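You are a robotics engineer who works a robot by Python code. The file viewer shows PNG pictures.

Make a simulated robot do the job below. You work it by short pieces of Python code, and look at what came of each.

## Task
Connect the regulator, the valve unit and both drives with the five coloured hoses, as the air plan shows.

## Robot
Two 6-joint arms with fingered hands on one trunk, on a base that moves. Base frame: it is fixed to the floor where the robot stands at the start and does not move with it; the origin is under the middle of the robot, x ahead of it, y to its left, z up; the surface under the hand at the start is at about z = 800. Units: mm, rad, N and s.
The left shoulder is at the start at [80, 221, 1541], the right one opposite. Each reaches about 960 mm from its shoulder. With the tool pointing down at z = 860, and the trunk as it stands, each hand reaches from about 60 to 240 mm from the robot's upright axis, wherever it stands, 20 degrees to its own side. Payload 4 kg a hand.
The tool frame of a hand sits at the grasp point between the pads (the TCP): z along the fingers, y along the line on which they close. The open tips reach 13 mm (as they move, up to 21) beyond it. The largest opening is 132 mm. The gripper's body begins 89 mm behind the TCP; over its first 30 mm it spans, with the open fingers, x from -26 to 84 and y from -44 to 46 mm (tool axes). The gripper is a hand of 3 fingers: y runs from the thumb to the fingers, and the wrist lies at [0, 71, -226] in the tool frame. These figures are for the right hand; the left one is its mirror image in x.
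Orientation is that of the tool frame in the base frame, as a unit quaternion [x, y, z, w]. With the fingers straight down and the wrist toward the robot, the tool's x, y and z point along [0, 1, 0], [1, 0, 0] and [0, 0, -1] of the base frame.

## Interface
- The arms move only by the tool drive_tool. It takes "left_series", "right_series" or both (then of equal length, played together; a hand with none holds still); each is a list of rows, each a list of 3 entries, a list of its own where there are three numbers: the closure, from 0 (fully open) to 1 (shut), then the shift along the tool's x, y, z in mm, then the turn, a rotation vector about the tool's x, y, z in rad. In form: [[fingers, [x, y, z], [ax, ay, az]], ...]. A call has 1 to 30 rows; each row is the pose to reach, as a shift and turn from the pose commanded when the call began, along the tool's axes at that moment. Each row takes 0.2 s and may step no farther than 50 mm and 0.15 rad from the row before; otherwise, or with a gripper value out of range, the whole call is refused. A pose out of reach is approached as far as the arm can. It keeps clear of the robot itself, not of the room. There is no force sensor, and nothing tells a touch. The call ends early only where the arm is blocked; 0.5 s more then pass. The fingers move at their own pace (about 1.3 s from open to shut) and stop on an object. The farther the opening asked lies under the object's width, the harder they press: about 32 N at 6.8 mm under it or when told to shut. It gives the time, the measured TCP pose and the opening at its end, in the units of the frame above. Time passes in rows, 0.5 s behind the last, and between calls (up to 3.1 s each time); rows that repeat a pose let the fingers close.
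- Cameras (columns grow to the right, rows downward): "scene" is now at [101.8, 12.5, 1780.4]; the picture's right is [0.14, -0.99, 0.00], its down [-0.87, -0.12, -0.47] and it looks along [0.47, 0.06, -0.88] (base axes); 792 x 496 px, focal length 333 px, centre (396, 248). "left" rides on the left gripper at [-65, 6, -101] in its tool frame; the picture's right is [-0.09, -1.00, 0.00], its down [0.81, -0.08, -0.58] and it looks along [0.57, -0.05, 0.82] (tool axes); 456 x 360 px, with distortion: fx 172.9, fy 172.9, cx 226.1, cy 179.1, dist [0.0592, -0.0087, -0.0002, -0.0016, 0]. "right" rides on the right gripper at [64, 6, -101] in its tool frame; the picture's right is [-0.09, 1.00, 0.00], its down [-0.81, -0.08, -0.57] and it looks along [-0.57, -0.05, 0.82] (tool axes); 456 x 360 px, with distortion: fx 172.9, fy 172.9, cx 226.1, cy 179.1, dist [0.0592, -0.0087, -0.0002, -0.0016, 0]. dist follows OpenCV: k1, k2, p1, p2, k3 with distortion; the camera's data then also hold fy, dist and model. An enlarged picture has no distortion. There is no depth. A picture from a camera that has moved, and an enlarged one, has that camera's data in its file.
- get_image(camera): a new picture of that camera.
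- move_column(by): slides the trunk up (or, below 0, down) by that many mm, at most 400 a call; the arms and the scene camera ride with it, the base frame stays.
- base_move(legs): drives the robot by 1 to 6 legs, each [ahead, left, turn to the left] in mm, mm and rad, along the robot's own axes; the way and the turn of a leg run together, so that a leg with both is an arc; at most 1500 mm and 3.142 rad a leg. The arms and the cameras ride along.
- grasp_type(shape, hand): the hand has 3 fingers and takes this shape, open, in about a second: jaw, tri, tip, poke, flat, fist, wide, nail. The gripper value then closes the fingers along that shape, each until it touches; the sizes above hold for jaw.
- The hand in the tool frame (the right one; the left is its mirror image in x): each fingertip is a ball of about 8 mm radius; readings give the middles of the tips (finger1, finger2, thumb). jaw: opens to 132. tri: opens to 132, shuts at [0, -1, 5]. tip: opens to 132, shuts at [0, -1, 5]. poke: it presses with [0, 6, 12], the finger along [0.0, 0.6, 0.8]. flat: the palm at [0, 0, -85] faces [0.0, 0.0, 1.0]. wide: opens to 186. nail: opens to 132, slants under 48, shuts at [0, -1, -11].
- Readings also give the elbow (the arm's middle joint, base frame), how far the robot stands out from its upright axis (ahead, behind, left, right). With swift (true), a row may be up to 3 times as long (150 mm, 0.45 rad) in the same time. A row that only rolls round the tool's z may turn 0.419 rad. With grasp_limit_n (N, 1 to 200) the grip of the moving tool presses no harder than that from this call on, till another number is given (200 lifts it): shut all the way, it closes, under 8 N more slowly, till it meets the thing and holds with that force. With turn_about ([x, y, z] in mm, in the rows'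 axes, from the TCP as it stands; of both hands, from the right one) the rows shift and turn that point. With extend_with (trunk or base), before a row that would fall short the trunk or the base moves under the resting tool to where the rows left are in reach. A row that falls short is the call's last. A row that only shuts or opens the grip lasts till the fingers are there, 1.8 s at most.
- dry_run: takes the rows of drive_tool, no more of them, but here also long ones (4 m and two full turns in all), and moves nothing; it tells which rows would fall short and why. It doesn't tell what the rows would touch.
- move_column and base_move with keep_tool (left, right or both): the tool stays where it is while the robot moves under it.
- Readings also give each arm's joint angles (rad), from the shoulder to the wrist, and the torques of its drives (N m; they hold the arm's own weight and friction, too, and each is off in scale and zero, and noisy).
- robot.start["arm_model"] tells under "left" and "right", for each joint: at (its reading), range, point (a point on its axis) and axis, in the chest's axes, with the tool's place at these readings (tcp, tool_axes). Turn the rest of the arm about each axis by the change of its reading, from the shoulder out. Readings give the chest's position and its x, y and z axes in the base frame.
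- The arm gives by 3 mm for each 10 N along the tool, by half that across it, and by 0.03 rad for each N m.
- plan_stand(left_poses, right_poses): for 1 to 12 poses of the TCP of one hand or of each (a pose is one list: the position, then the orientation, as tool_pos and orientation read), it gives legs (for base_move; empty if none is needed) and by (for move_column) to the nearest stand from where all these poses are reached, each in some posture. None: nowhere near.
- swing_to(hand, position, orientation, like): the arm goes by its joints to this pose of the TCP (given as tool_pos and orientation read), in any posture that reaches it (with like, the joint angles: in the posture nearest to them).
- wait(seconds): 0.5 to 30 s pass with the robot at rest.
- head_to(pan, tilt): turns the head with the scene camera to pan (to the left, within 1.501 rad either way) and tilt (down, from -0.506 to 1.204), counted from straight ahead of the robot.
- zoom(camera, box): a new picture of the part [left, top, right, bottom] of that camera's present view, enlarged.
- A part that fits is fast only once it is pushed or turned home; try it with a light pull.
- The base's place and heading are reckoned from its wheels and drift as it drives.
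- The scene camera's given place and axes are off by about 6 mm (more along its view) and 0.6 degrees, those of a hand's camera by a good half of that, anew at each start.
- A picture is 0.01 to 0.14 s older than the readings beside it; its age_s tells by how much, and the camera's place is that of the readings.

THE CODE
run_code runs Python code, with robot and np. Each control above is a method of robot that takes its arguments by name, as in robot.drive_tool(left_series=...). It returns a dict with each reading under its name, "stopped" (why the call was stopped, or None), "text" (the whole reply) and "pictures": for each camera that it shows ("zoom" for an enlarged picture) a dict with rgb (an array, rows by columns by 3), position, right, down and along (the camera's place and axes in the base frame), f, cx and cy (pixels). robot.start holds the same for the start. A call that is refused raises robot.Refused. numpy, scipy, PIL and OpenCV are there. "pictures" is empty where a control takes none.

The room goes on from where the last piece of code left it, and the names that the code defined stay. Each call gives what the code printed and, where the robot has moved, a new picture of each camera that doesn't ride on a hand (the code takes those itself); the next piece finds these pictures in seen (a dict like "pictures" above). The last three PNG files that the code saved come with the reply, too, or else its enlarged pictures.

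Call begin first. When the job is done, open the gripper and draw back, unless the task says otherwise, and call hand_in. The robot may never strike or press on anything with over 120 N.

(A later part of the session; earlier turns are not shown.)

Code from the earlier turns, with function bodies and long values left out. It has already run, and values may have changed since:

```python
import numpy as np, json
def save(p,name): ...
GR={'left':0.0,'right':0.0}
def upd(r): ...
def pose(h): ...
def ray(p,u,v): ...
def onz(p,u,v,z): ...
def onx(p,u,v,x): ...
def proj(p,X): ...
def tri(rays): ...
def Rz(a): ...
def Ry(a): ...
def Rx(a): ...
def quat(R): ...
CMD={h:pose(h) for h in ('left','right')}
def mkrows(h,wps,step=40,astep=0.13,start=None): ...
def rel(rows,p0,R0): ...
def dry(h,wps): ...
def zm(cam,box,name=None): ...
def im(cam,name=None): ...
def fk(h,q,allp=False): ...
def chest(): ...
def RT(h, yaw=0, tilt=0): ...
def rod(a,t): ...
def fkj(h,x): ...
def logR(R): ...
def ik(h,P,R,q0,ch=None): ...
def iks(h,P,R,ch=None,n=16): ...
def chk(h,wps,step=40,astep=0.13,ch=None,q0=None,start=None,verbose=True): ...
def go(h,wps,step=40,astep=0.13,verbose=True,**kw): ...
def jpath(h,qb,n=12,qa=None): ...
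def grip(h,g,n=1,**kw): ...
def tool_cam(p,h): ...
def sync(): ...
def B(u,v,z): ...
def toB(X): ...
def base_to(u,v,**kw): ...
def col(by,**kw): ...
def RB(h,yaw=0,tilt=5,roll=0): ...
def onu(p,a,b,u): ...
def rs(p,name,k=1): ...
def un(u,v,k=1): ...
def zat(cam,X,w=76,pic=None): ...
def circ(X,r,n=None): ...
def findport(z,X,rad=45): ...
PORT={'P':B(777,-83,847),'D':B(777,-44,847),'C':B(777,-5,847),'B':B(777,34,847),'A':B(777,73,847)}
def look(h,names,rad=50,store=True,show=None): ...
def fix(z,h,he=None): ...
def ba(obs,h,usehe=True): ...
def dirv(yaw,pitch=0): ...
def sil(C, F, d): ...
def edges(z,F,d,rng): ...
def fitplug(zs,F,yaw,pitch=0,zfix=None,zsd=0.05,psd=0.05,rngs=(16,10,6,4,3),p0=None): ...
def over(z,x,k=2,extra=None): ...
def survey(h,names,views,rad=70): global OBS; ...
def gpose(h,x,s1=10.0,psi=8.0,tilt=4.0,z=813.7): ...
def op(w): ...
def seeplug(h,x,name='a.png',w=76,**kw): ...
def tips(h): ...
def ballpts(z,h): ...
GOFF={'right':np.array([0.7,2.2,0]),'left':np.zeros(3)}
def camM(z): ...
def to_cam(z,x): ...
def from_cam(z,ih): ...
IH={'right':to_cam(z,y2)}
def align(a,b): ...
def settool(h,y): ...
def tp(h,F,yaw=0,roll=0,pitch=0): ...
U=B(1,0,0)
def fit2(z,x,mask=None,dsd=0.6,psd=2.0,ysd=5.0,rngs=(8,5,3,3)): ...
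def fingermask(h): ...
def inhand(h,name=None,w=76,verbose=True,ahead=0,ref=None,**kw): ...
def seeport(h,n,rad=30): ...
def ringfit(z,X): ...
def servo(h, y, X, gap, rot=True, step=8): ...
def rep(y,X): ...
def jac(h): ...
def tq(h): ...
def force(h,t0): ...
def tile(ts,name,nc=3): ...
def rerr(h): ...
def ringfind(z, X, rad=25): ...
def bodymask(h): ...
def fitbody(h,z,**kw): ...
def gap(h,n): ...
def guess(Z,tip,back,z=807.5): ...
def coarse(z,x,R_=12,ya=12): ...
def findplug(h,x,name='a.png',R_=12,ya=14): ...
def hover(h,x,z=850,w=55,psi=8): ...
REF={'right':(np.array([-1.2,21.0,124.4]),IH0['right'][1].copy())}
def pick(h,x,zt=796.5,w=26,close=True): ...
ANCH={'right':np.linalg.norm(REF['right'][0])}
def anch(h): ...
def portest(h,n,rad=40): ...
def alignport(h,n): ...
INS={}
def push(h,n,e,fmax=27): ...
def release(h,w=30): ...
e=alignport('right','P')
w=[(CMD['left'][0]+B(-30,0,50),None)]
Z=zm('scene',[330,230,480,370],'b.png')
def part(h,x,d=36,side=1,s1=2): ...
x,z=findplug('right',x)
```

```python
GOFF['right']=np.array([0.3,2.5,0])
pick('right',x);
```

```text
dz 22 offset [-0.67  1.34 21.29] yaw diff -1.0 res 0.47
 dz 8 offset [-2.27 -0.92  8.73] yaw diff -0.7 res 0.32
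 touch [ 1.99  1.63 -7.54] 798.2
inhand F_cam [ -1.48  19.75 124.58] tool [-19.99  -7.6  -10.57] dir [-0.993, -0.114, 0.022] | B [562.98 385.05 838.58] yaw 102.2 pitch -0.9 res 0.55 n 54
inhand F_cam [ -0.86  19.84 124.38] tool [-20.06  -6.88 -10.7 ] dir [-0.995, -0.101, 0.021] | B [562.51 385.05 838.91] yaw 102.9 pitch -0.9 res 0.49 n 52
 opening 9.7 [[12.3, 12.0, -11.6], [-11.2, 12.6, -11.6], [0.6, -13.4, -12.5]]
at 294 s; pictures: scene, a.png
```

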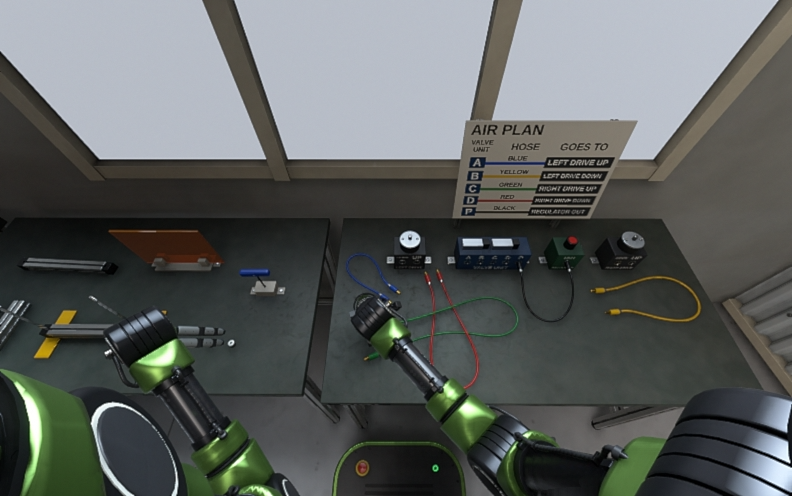

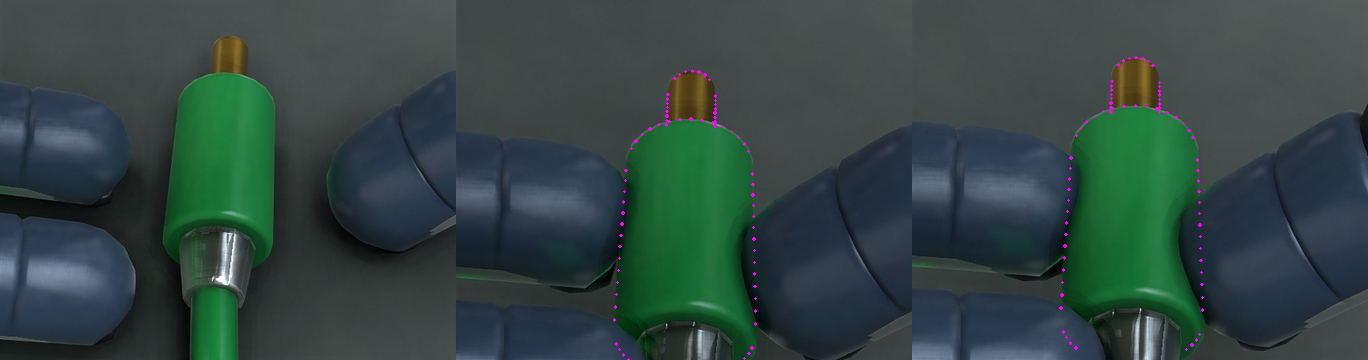

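```python
w=[tp('right',B(570,365,900),95,pitch=10),tp('right',B(620,240,1020),55,pitch=30),tp('right',B(650,50,1090),10,pitch=38)]
assert chk('right',w); go('right',w,step=20,astep=0.08); upd(robot.wait(seconds=1))
y,z=inhand('right',ref=anch('right'),dsd=0.3); rs(im('right'),'a.png',2)
```

```text
chk right maxerr 0.0 margin 0.29 dq 0.12 [-0.11 -0.13  0.    2.28 -0.66 -1.39 -1.62]
right t 299.0 pos [ 618.   175.2 1069.4] err [ 0.45 -1.25  0.75] rerr [-0.01  0.05 -0.15] open 9.7 q [-0.106, -0.136, 0.0, 2.285, -0.661, -1.391, -1.621]
inhand F_cam [ -0.88  19.94 124.41] tool [-20.34  -4.81  -9.83] dir [-0.995, -0.103, 0.011] | B [ 650.55   51.06 1089.73] yaw 9.9 pitch 38.6 res 0.64 n 47
at 300 s; pictures: scene, a.png
```

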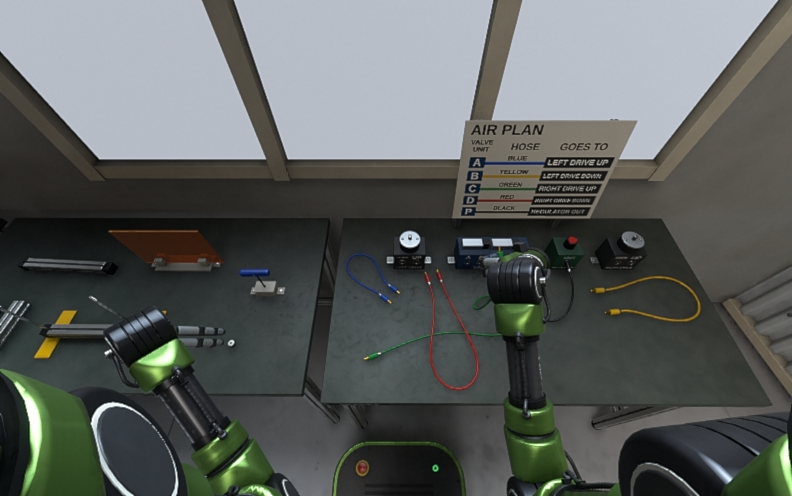

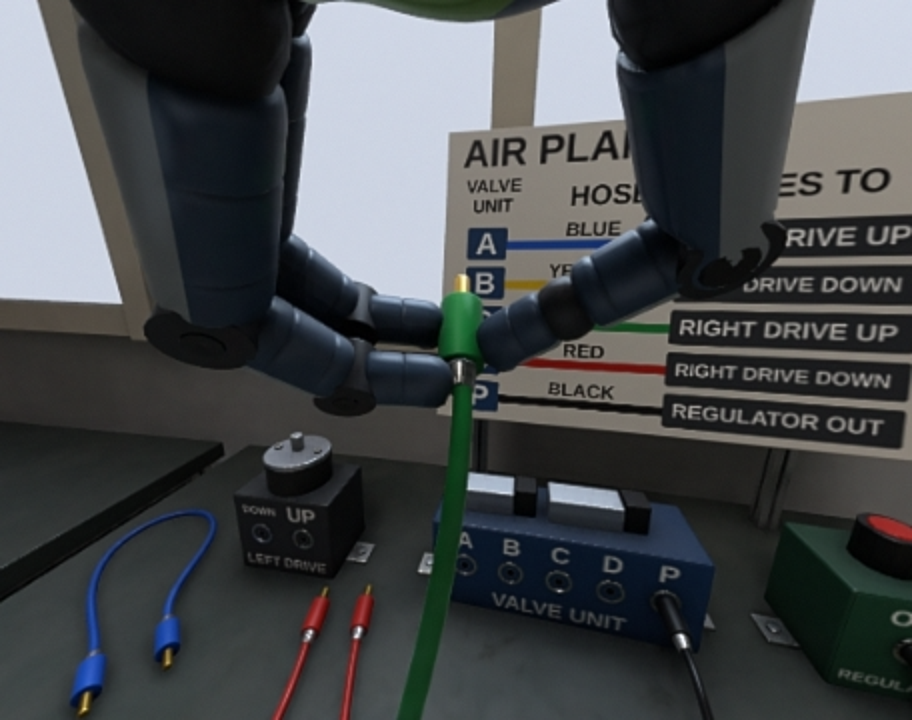

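```python
w=[tp('right',B(590,-130,1070),-10,pitch=38)]
assert chk('right',w); go('right',w,step=20,astep=0.08); upd(robot.wait(seconds=1))
zm('scene',[380,230,660,405],'a.png')
base_to(110,120); upd(robot.wait(seconds=1))
y,z=inhand('right',ref=anch('right'),dsd=0.3)
zm('scene',[320,230,600,405],'b.png');
```

```text
chk right maxerr 0.0 margin 0.26 dq 0.10 [ 0.34 -0.21  0.    2.29 -0.61 -1.28 -1.65]
right t 303.3 pos [ 595.2   -8.3 1049.3] err [ 0.53 -0.    0.65] rerr [-0.11  0.16 -0.39] open 9.7 q [0.344, -0.213, 0.0, 2.292, -0.606, -1.285, -1.649]
base None [84.1, 143.1, 0.196] [110.29 124.04   0.  ] 306.2 head pan, tilt: [0.0, 0.951]
inhand F_cam [ -0.76  19.95 124.45] tool [-19.55  -7.22 -12.  ] dir [-0.995, -0.099, 0.008] | B [ 592.18 -286.49 1070.42] yaw -9.6 pitch 38.6 res 0.60 n 55
at 307 s; pictures: scene, a.png, b.png
```

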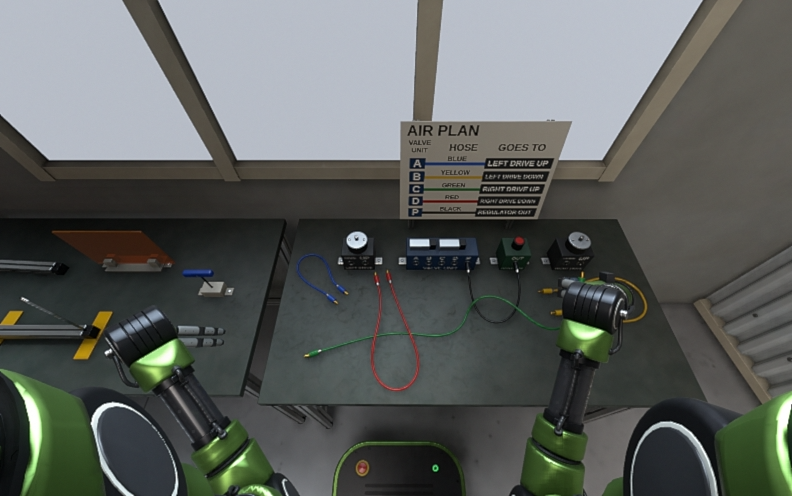

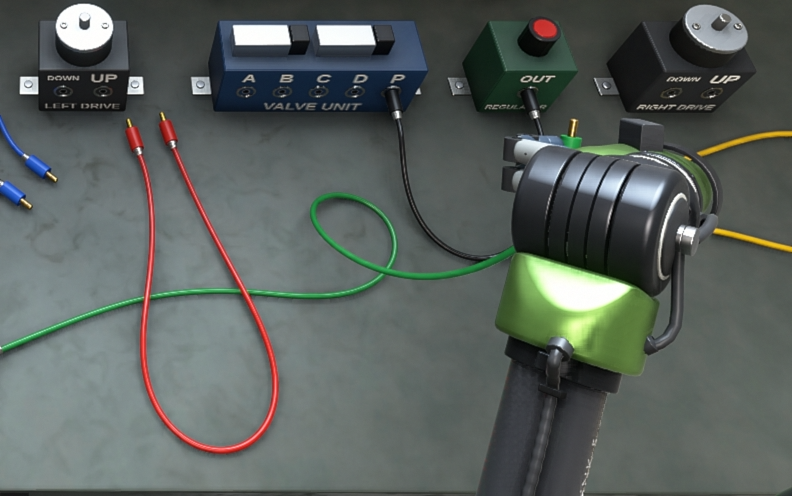

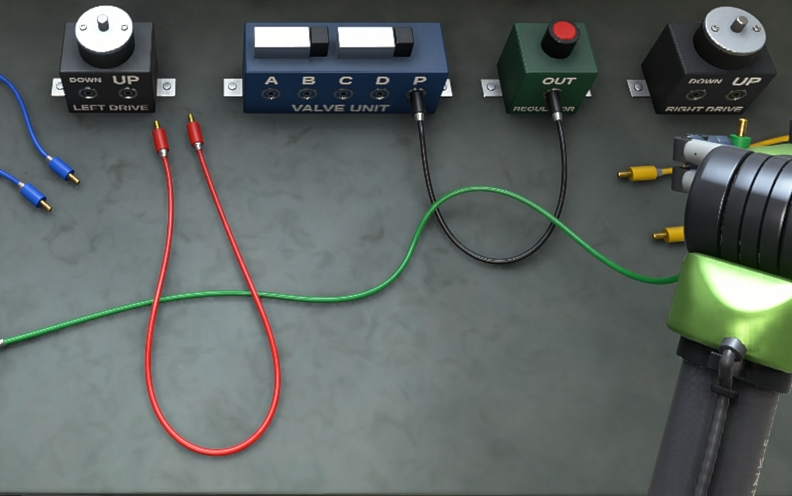

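```python
w=[tp('right',B(540,-260,1010),-20,pitch=30)]
assert chk('right',w); go('right',w,step=20,astep=0.08)
base_to(110,-100); upd(robot.wait(seconds=0.5))
zm('scene',[280,230,600,405],'a.png')
w=[tp('right',B(560,-500,920),-15,pitch=15),tp('right',B(660,-460,880),0,pitch=5),tp('right',PORT['RU']-50*U,0)]
assert chk('right',w); go('right',w,step=20,astep=0.08); upd(robot.wait(seconds=0.5))
y,z=inhand('right',ref=anch('right'),dsd=0.3); rs(im('right'),'b.png',2)
```

```text
chk right maxerr 0.0 margin 0.29 dq 0.08 [ 0.19 -0.31  0.    2.25 -0.79 -1.47 -1.42]
right t 309.4 pos [ 568.2 -140.8  989.5] err [-0.77  2.74 -0.65] rerr [-0.19  0.12  0.16] open 9.8 q [0.194, -0.323, 0.0, 2.255, -0.785, -1.464, -1.424]
base None [129.9, -71.0, 0.194] [113.64 -94.88   0.  ] 311.7 head pan, tilt: [0.0, 0.951]
chk right maxerr 0.0 margin 0.41 dq 0.17 [ 0.08  0.37  0.    1.11 -0.7  -1.37 -1.64]
right t 316.7 pos [ 779.2 -280.3  834. ] err [0.89 2.08 0.64] rerr [-0.03  0.18 -0.23] open 9.9 q [0.082, 0.368, 0.0, 1.127, -0.698, -1.382, -1.648]
inhand F_cam [ -0.8   19.84 124.37] tool [-20.24  -4.65 -11.61] dir [-0.996, -0.089, 0.007] | B [ 730.42 -428.9   845.97] yaw 0.5 pitch 0.6 res 0.73 n 47
at 317 s; pictures: scene, a.png, b.png
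```

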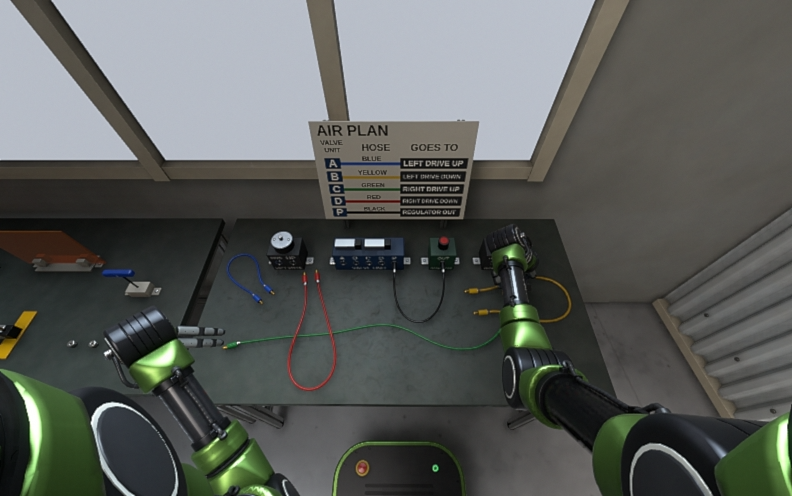

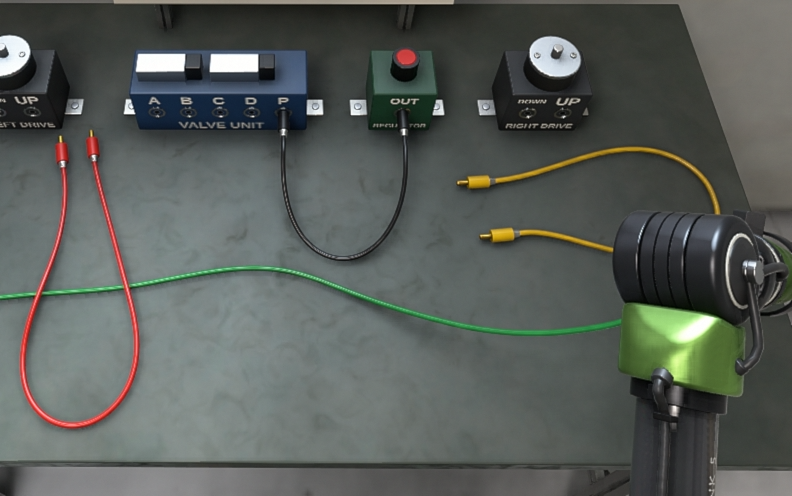

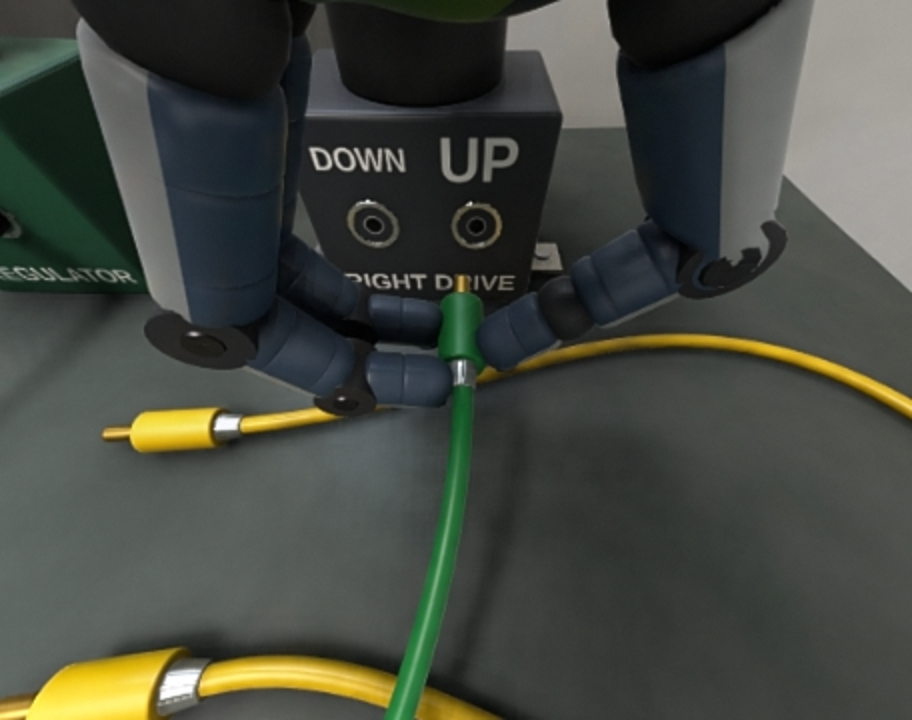

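```python
e=alignport('right','RU')
if e is not None: print(push('right','RU',e))
```

```text
inhand F_cam [ -0.8   19.86 124.43] tool [-20.29  -4.65 -11.56] dir [-0.996, -0.09, 0.008] | B [ 730.47 -428.89  845.93] yaw 0.4 pitch 0.6 res 0.66 n 45
  port RU [ 778.76 -434.76  846.2 ] ring dz 2.0 sc 25.4 r 4.01 res 0.05
   tip-port (u,v,z) [-34.29   5.97  -0.12]
  port RU [ 777.92 -435.58  845.64] ring dz 0.6 sc 25.2 r 3.91 res 0.05
   tip-port (u,v,z) [-15.27   0.03  -1.08]
  port RU [ 779.27 -436.29  846.21] ring dz 2.0 sc 23.9 r 3.94 res 0.04
   tip-port (u,v,z) [-8.85 -0.41  0.72]
  port RU [ 779.3  -436.3   846.16] ring dz 1.9 sc 25.4 r 3.92 res 0.03
   tip-port (u,v,z) [-8.86 -0.41  0.76]
inhand F_cam [ -0.78  19.85 124.42] tool [-20.38  -3.77 -10.06] dir [-0.995, -0.095, 0.01] | B [ 755.81 -434.    845.13] yaw 0.2 pitch -0.1 res 0.67 n 44
  port RU [ 778.88 -434.4   846.03] ring dz 1.6 sc 24.2 r 3.92 res 0.04
   tip-port (u,v,z) [-9.07  0.45 -0.93]
  s 0 F [-0.61  0.29  1.08] gap 13.5
  s 3 F [0.24 0.13 0.35] gap 10.8
  s 6 F [2.08 0.24 1.05] gap 9.5
  s 10 F [5.19 0.09 1.52] gap 5.3 [ -0.65  19.65 124.34]
  s 14 F [9.1  0.49 0.73] gap 4.6 [ -0.66  19.75 124.3 ]
  s 17 F [13.37 -0.12 -1.68] gap 4.4 [ -0.33  19.87 124.32]
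  s 19 F [16.49 -0.71 -1.49] gap 3.9 [ -0.29  19.74 124.31]
  s 21 F [14.81 -0.16 -1.39] gap -1.4 [ -0.93  20.28 124.35]
  home F [15.97 -0.75 -1.7 ] neutral s 13.9
  pull F [-5.81  0.03  1.67] gap -1.4
True
at 338 s; pictures: scene, a.png, b.png
```

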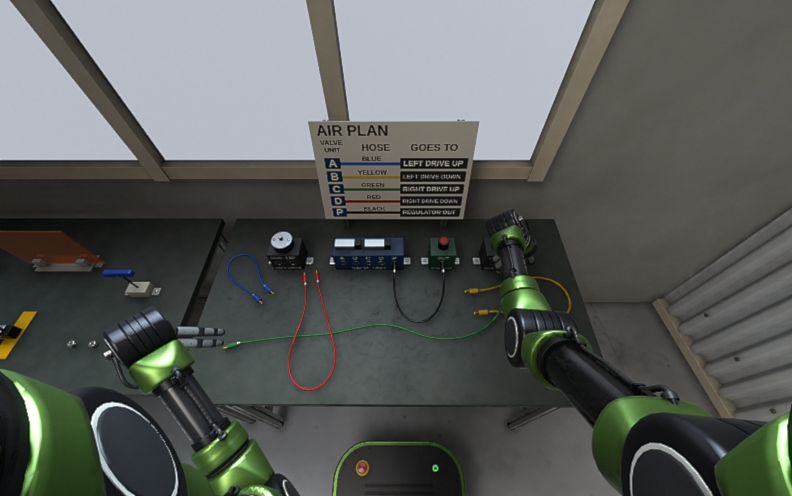

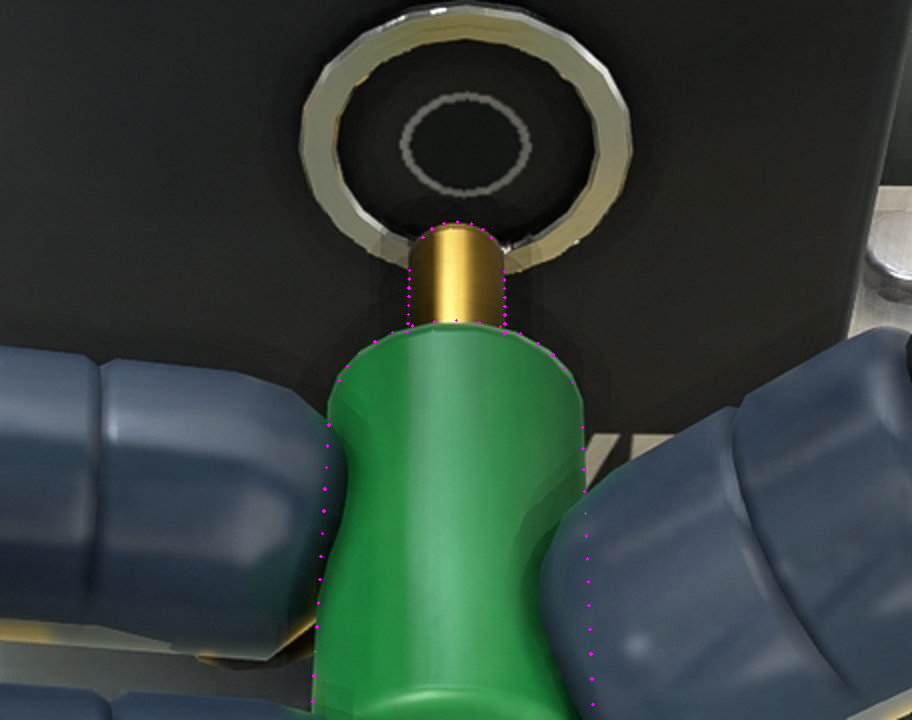

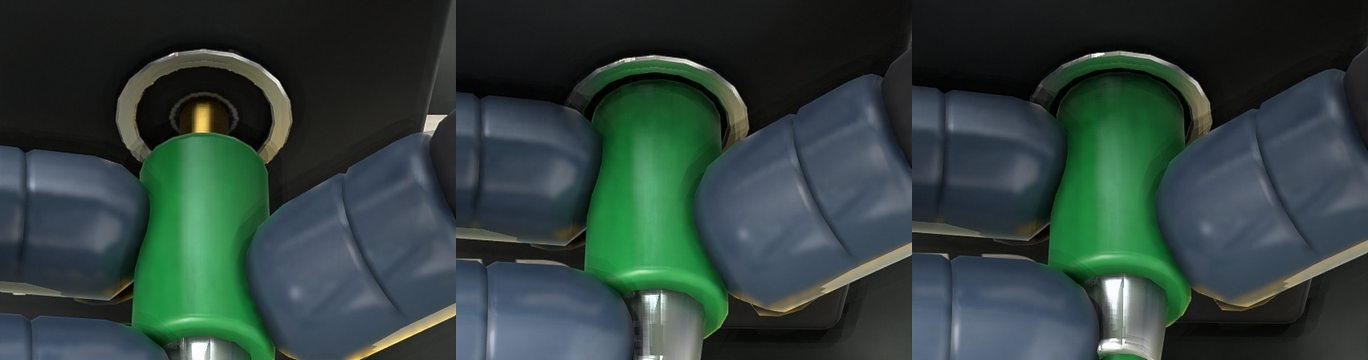

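```python
release('right')
w=[(B(600,-200,940),RB('right',20,10))]; assert chk('right',w); go('right',w)
S=im('scene'); Z=zm('scene',[430,230,600,360],'b.png')
```

```text
chk right maxerr 0.0 margin 0.25 dq 0.11 [-0.45  0.04  0.    1.86 -0.73 -1.75 -1.59]
right t 343.1 pos [629.  -77.3 941.2] err [1.58 2.35 1.2 ] rerr [-0.02 -0.01 -0.34] open 29.6 q [-0.454, 0.04, 0.0, 1.862, -0.73, -1.761, -1.592]
at 343 s; pictures: scene, b.png
```

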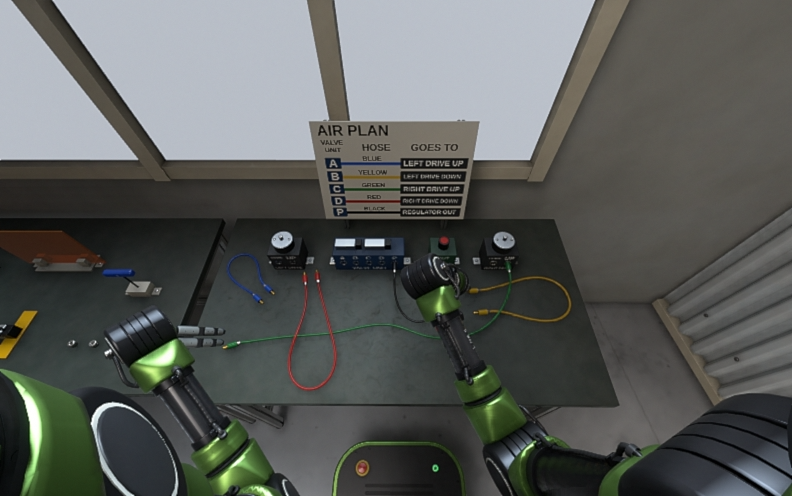

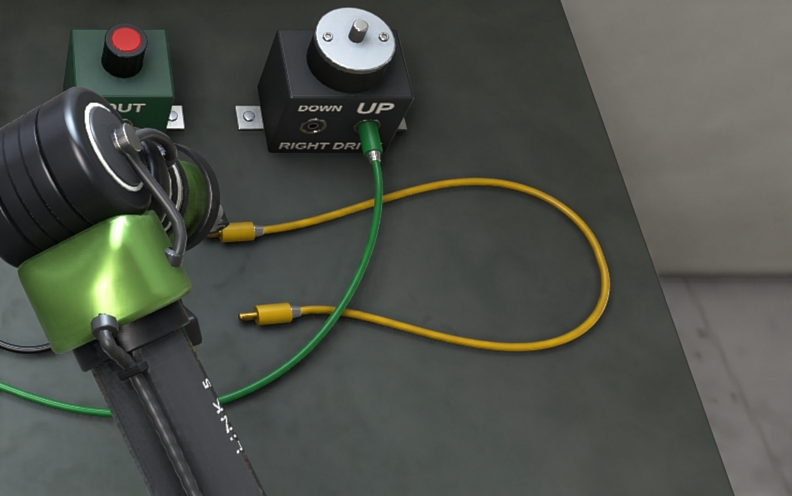

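```python
w=[(B(560,-330,940),RB('right',10,10))]; assert chk('right',w); go('right',w)
base_to(110,330)
S=im('scene'); Z=zm('scene',[400,230,500,310],'b.png')
```

```text
chk right maxerr 0.0 margin 0.26 dq 0.09 [-0.15 -0.13  0.    2.04 -0.7  -1.69 -1.69]
right t 344.5 pos [ 614.6 -211.3  941.9] err [1.17 3.64 1.9 ] rerr [0.06 0.2  0.21] open 29.6 q [-0.154, -0.129, 0.0, 2.044, -0.698, -1.691, -1.696]
base None [41.0, 332.8, 0.201] [104.86 318.5    0.  ] 347.4 head pan, tilt: [0.0, 0.951]
at 347 s; pictures: scene, b.png
```

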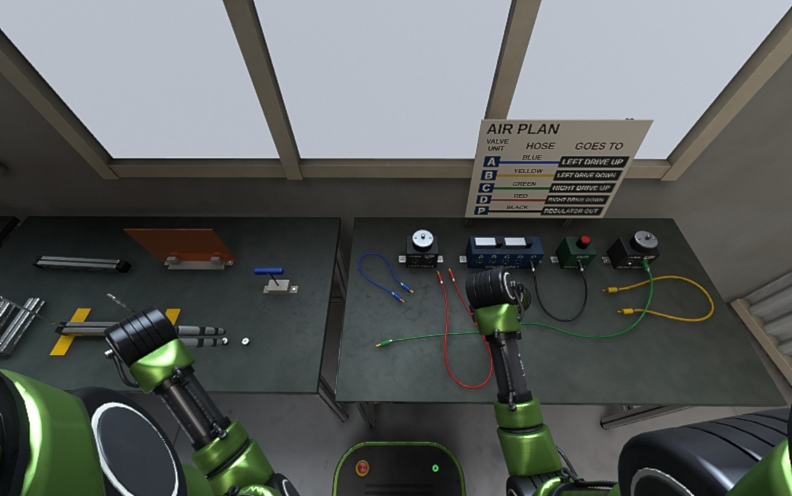

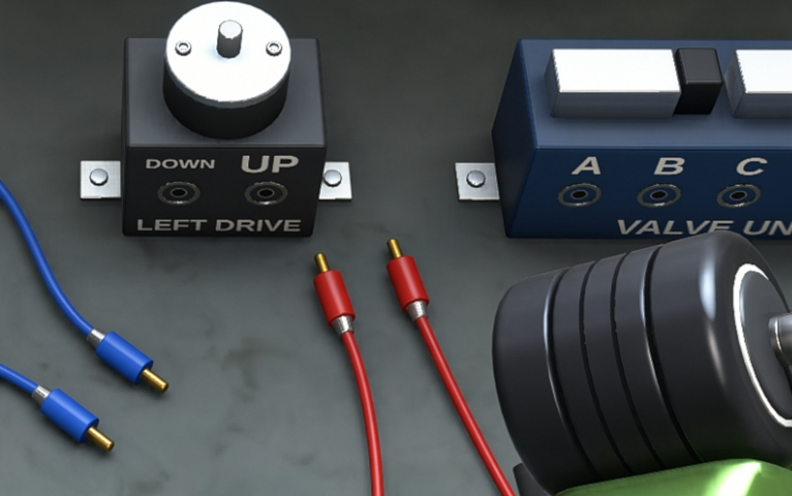

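```python
xL=guess(Z,(319,253),(346,333)); xR=guess(Z,(392,239),(421,317))
print(toB(onu(Z,178,193,777)),toB(onu(Z,266,193,777)),toB(onu(Z,579,195,777)))
PORT['LD']=B(775,272,845.4); PORT['LU']=B(775,228,845.4)
upd(robot.grasp_type(shape='jaw',hand='right')); GR['right']=0; grip('right',0,grasp_limit_n=200)
go('right',[(B(670,200,920),RB('right',0,10))])
survey('right',['LD','LU'],[((690,245,900),0,5,0),((720,245,865),0,5,0),((670,245,860),0,30,0)])
survey('right',['A','B'],[((690,60,900),0,5,0),((720,60,865),0,5,0),((670,60,860),0,30,0)])
P,R=gpose('right',xR,tilt=10,psi=0,z=870); go('right',[(P-15*U+B(0,15,0),R,op(110))]); upd(robot.wait(seconds=0.5))
xR,z=findplug('right',xR,'a.png'); xL,z=findplug('right',xL,'b.png'); rs(im('right'),'c.png',2)
```

```text
guess [753.92 194.27 807.5 ] yaw 12.4 len 47.7
guess [762.82 156.17 807.5 ] yaw 12.8 len 47.1
[777.   262.84 847.  ] [777.   218.96 847.25] [777.    62.79 846.31]
right t 350.2 pos [618.9 327.7 922.5] err [0.51 1.37 2.5 ] rerr [0.01 0.08 0.44] open 131.4 q [-0.367, 0.26, 0.0, 1.527, -0.737, -1.838, -1.326]
   LD d [-14.03  30.29] sc 29.6 r 3.89 res 0.05 True
   LU d [-13.32  28.55] sc 27.7 r 3.89 res 0.05 True
   LD d [-16.35  35.02] sc 28.5 r 3.87 res 0.04 True
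   LU d [-13.95  33.07] sc 25.5 r 3.88 res 0.04 True
   LD d [-14.99  14.3 ] sc 27.0 r 3.81 res 0.05 True
   LU d [-11.87  13.02] sc 26.5 r 3.82 res 0.06 True
LD [782.56 268.9  843.25] [0.13, 0.26, 0.21] moved [ 7.56 -3.1  -2.15]
LU [781.97 223.45 843.04] [0.13, 0.46, 0.48] moved [ 6.97 -4.55 -2.36]
   A d [-66.9   17.52] sc 28.7 r 3.85 res 0.05 True
   B d [-63.31  17.65] sc 23.2 r 3.87 res 0.05 True
   A d [-56.86   1.78] sc -15.0 r 3.13 res 0.54 False
   B d [-71.63  25.3 ] sc 16.8 r 3.87 res 0.03 True
   A d [-65.48  14.02] sc 30.2 r 3.82 res 0.03 True
   B d [-61.54  14.32] sc 26.3 r 3.84 res 0.05 True
A [778.41  66.29 845.53] [0.01, 0.01] moved [  1.23 -14.48  -0.95]
B [778.86  25.94 844.9 ] [0.42, 0.47, 0.08] moved [  1.9  -14.37  -1.27]
right t 361.9 pos [681.3 305.3 869.3] err [ 1.85  1.45 -0.7 ] rerr [-0.23 -0.14  0.04] open 110.3 q [-0.257, 0.332, 0.0, 1.274, -0.71, -1.485, -1.452]
plug [761.25 152.94 807.5 ] yaw 13.0 pitch -0.0 res 0.24 shift [-0.01 -0.2  -0.  ]
  total shift [-1.58 -3.23 -0.  ] 0.1
plug [752.71 191.61 807.5 ] yaw 13.0 pitch -0.0 res 0.22 shift [-0.26  0.02  0.  ]
  total shift [-1.21 -2.65  0.  ] 0.6
at 362 s; pictures: scene, a.png, b.png, c.png
```

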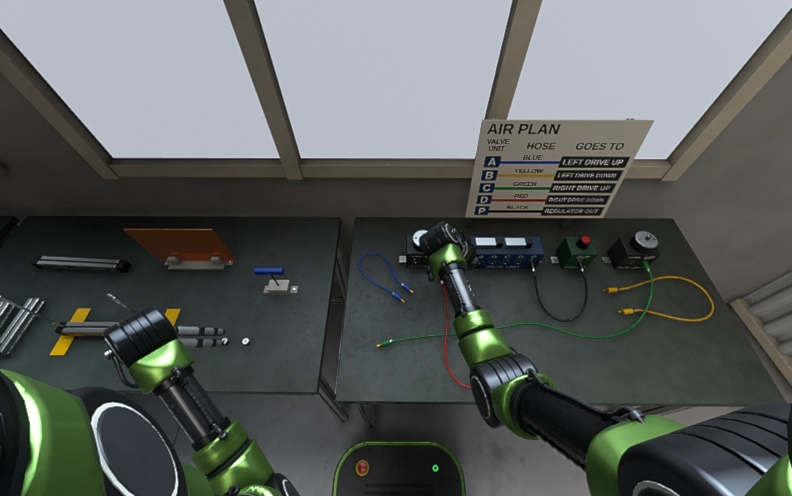

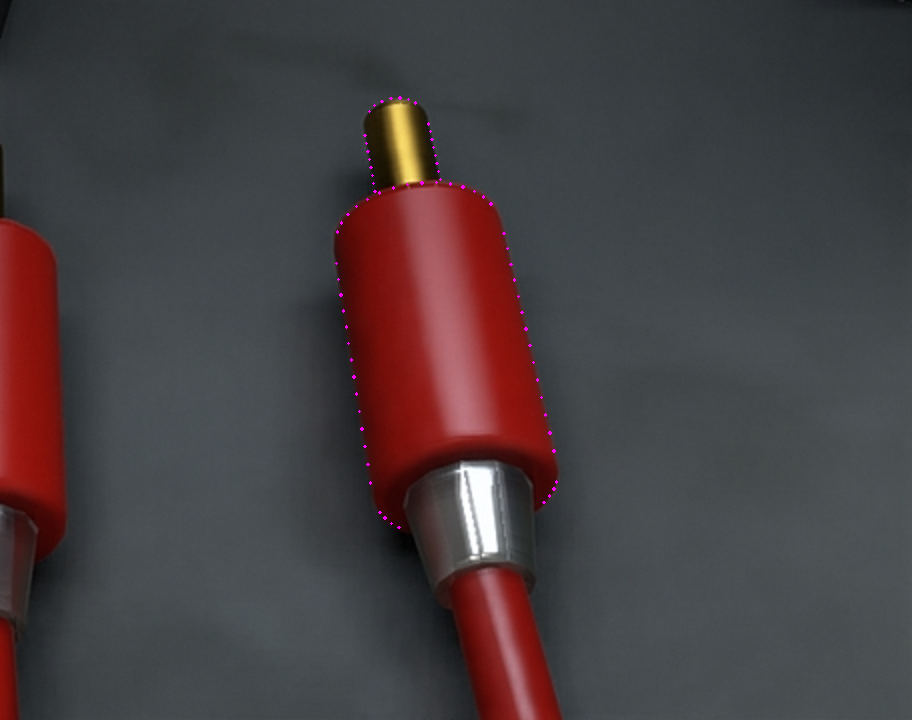

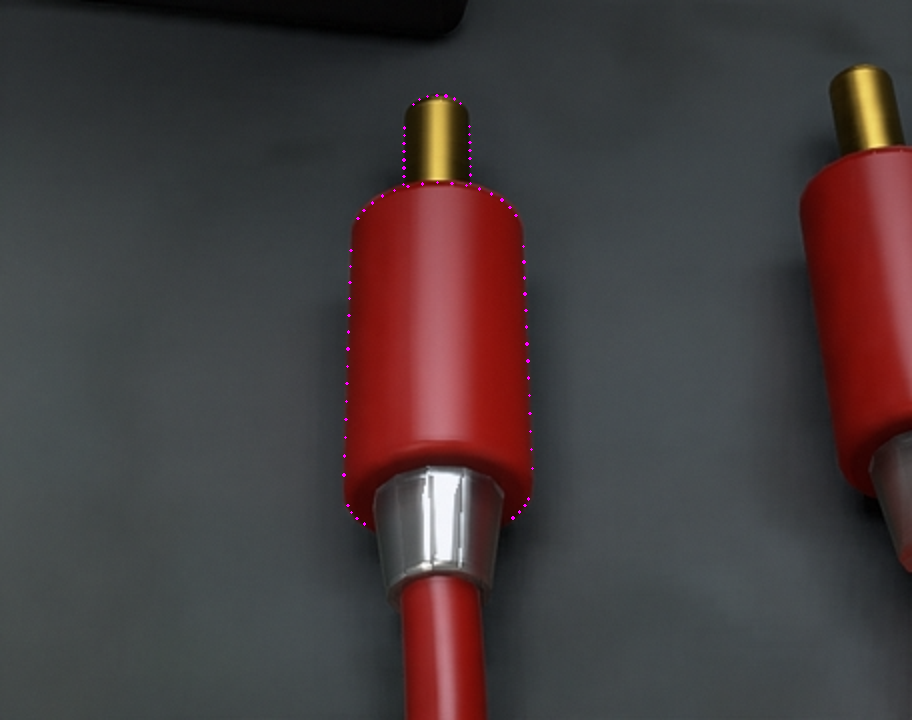

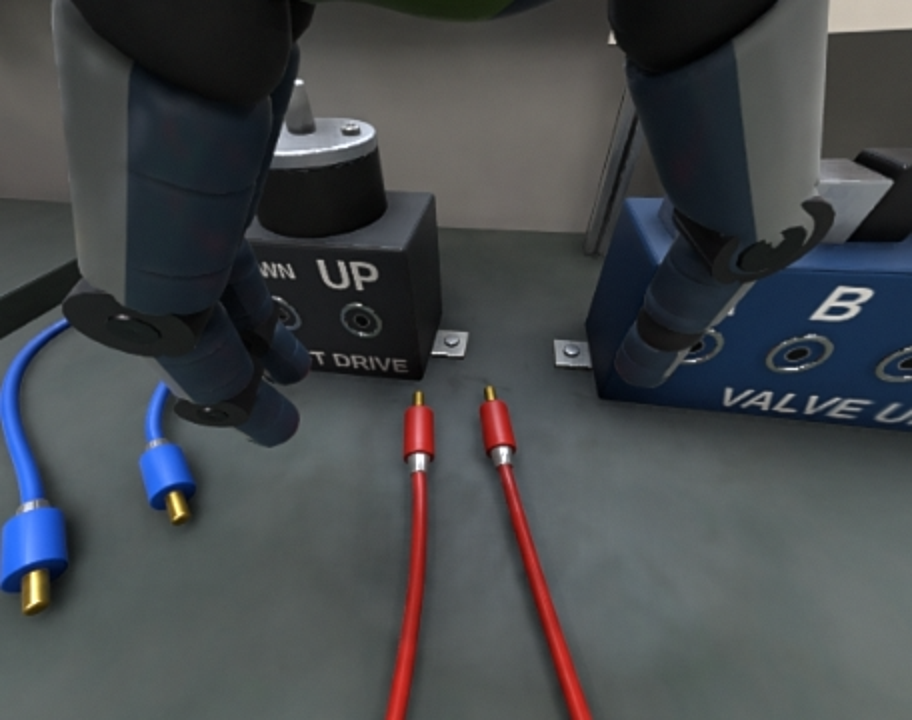

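```python
grip('right',op(50))
part('right',xR,s1=6)
xR,z=findplug('right',xR); rs(im('right'),'b.png',2)
go('right',[(CMD['right'][0]-50*U+[0,0,10],None)])
upd(robot.grasp_type(shape='nail',hand='right')); GR['right']=0; grip('right',op(28))
```

```text
right t 371.1 pos [694.  306.8 861.9] err [0.41 1.35 1.6 ] rerr [ 0.11  0.02 -0.05] open 57.3 q [-0.244, 0.508, 0.0, 0.99, -0.696, -1.527, -1.503]
plug [760.75 152.02 807.5 ] yaw 12.8 pitch -0.0 res 0.25 shift [-0.13 -0.04  0.  ]
  total shift [-0.5  -0.92  0.  ] -0.2
right t 373.1 pos [645.5 296.6 871.4] err [0.96 0.87 1.1 ] rerr [ 0.11  0.02 -0.05] open 57.6 q [-0.267, 0.342, 0.0, 1.276, -0.698, -1.635, -1.566]
at 376 s; pictures: scene, a.png, b.png
```

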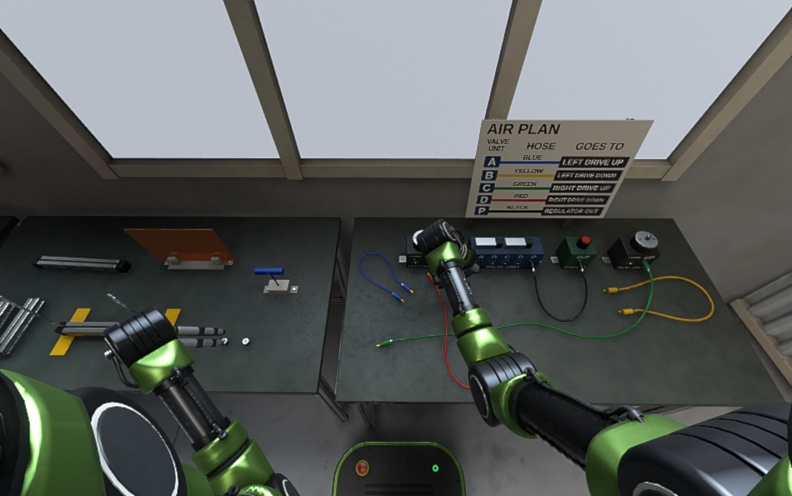

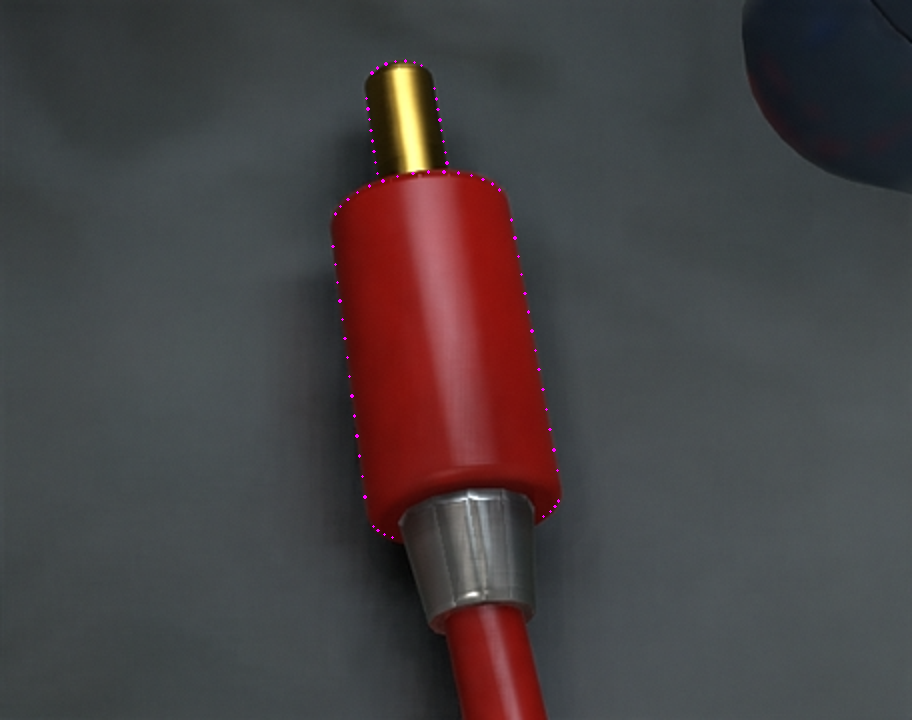

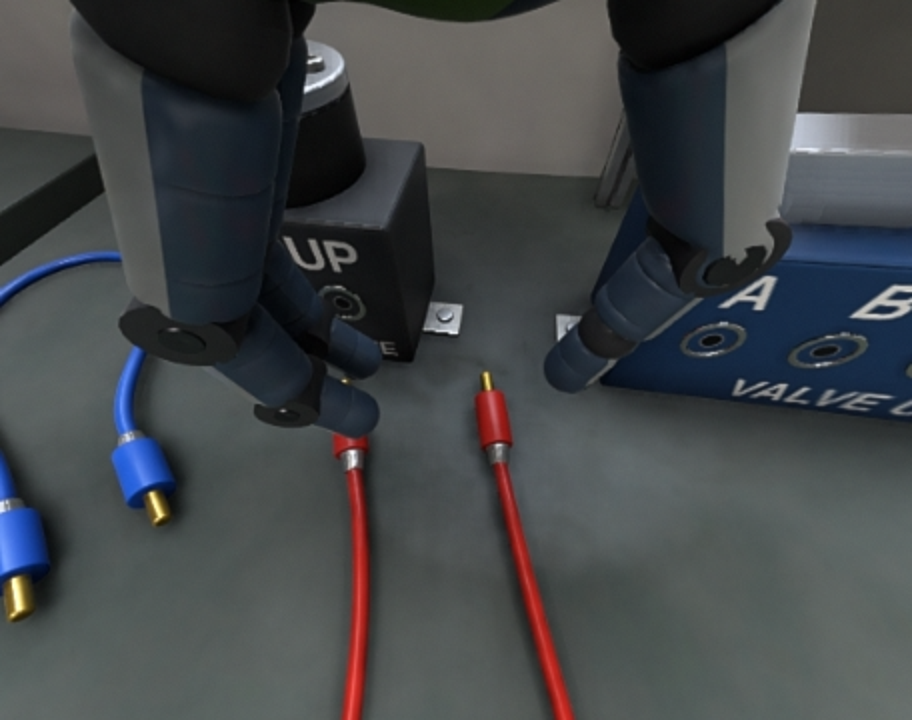

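```python
P,R=gpose('right',xR,tilt=0,z=840); go('right',[(P-10*U,R)])
pick('right',xR);
```

```text
right t 377.9 pos [689.6 287.3 840. ] err [0.45 1.19 0.  ] rerr [ 0.03 -0.11  0.13] open 27.5 q [-0.215, 0.44, 0.0, 1.035, -0.702, -1.398, -1.62]
 dz 22 offset [-0.27 -0.53 23.05] yaw diff -1.3 res 0.26
 dz 8 offset [-0.24  0.04  9.79] yaw diff -1.4 res 0.43
 touch [-1.   -0.36 -1.21] 798.5
inhand F_cam [ -1.91  19.47 124.29] tool [-19.77  -5.94  -9.37] dir [-0.991, -0.129, 0.027] | B [762.76 151.62 838.51] yaw 13.5 pitch -1.4 res 0.39 n 49
inhand F_cam [ -1.5   19.65 123.39] tool [-19.42  -5.64 -10.24] dir [-0.992, -0.121, 0.027] | B [762.73 151.8  839.58] yaw 14.0 pitch -1.4 res 0.43 n 47
 opening 8.8 [[11.6, 11.6, -10.5], [-11.9, 12.1, -11.4], [0.2, -12.9, -13.1]]
at 388 s; pictures: scene, a.png
```

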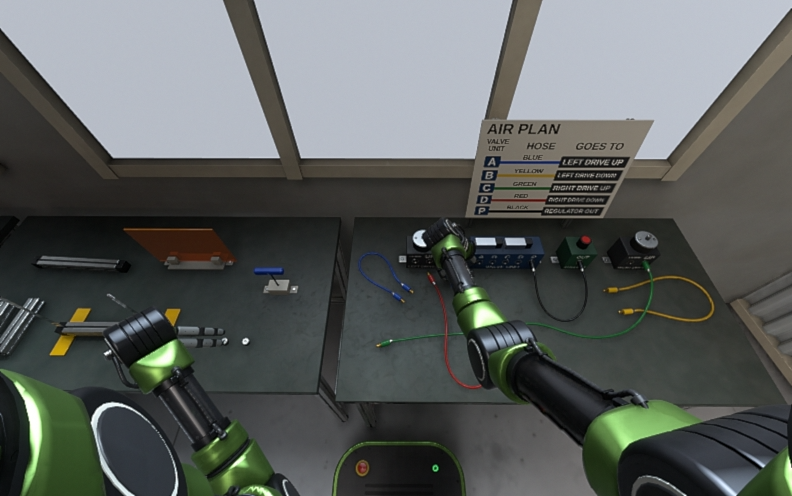

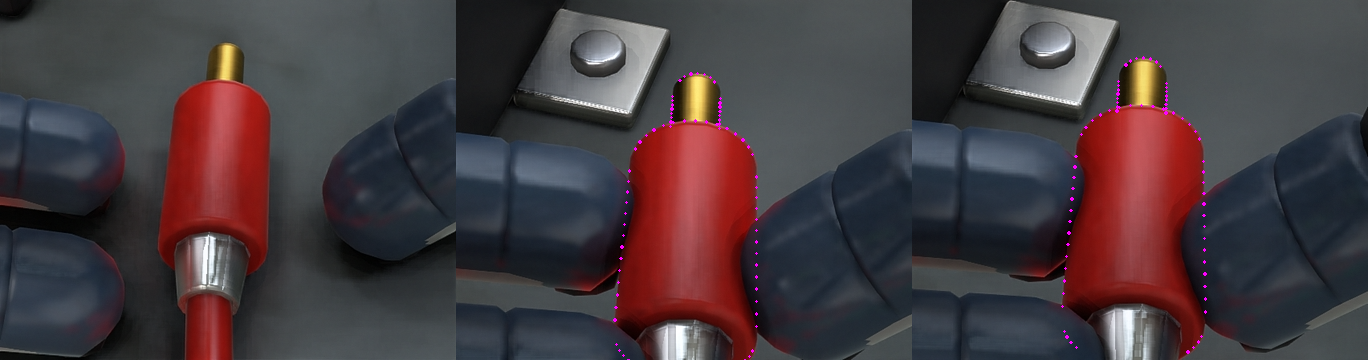

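```python
w=[tp('right',B(745,150,880),10,pitch=5),tp('right',B(700,80,950),-5,pitch=20),tp('right',B(630,-60,970),-25,pitch=22)]
assert chk('right',w); go('right',w,step=20,astep=0.08)
base_to(110,150); upd(robot.wait(seconds=0.5))
zm('scene',[320,230,640,405],'a.png')
base_to(110,-60); upd(robot.wait(seconds=0.5))
zm('scene',[280,230,600,405],'b.png')
y,z=inhand('right',ref=anch('right'),dsd=0.3)
```

```text
chk right maxerr 0.0 margin 0.38 dq 0.18 [ 0.12  0.01  0.    1.88 -0.81 -1.63 -1.38]
right t 391.8 pos [617.5  71.  954.6] err [0.86 0.94 1.95] rerr [ 0.1  -0.14  0.05] open 8.8 q [0.126, -0.002, 0.0, 1.894, -0.808, -1.627, -1.388]
base None [77.1, 177.7, 0.201] [110.15 159.34   0.  ] 394.1 head pan, tilt: [0.0, 0.951]
base None [119.1, -39.2, 0.194] [109.22 -61.59   0.  ] 396.8 head pan, tilt: [0.0, 0.951]
inhand F_cam [ -1.56  19.83 124.54] tool [-19.38  -6.86 -11.64] dir [-0.992, -0.126, 0.029] | B [ 632.01 -441.18  971.9 ] yaw -25.4 pitch 21.9 res 0.67 n 51
at 397 s; pictures: scene, a.png, b.png
```

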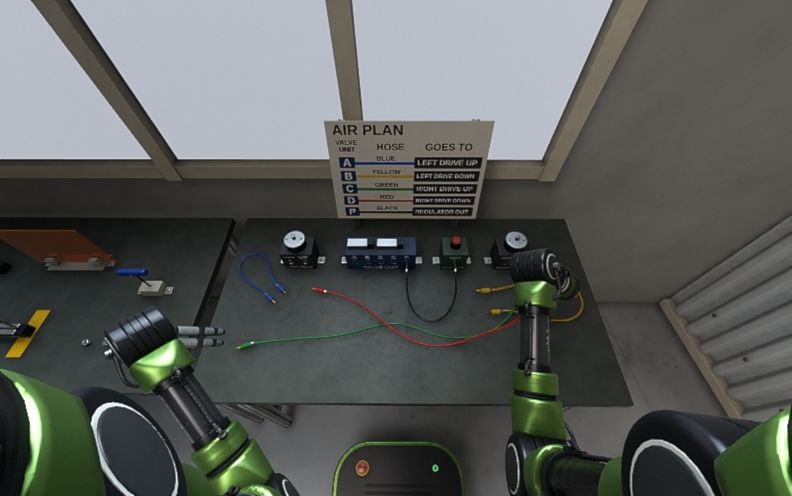

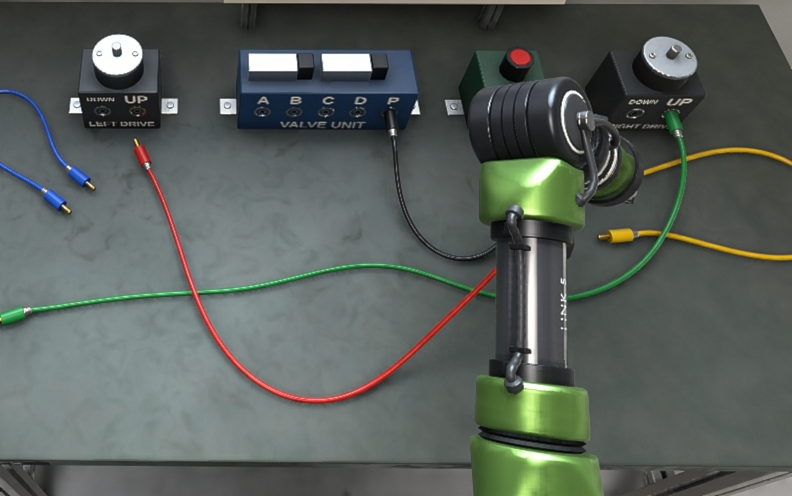

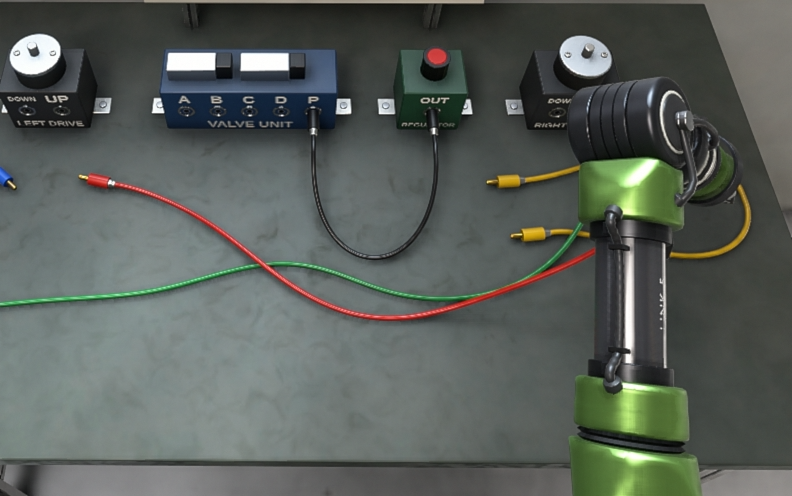

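```python
y,z=inhand('right',ref=anch('right'),dsd=0.3); settool('right',y)
w=[tp('right',B(610,-430,910),-15,pitch=12),tp('right',B(680,-392,875),0,roll=-10,pitch=3),tp('right',PORT['RD']-48*U,0,roll=-10)]
assert chk('right',w); go('right',w,step=20,astep=0.08); upd(robot.wait(seconds=0.5))
y,z=inhand('right',ref=anch('right'),dsd=0.3); rs(im('right'),'b.png',2); print(portest('right','RD',rad=90))
```

```text
inhand F_cam [ -1.56  19.83 124.53] tool [-19.36  -6.85 -11.65] dir [-0.992, -0.126, 0.028] | B [ 631.99 -441.17  971.9 ] yaw -25.4 pitch 22.0 res 0.65 n 51
chk right maxerr 0.0 margin 0.43 dq 0.20 [-0.01  0.38  0.    1.04 -0.89 -1.38 -1.53]
right t 400.3 pos [ 773.6 -240.6  832.1] err [ 0.43 -0.36  0.19] rerr [-0.27  0.06 -0.21] open 8.8 q [-0.007, 0.375, 0.0, 1.063, -0.887, -1.391, -1.539]
inhand F_cam [ -1.55  19.74 124.3 ] tool [-18.63  -5.48 -11.6 ] dir [-0.993, -0.117, 0.034] | B [ 730.95 -386.94  844.56] yaw 0.2 pitch -0.5 res 0.63 n 48
  port RD [ 779.18 -395.22  845.4 ] ring dz 2.6 sc 26.0 r 4.02 res 0.05
(array([ 841.1 , -236.35,  845.4 ]), np.True_)
at 401 s; pictures: scene, b.png
```

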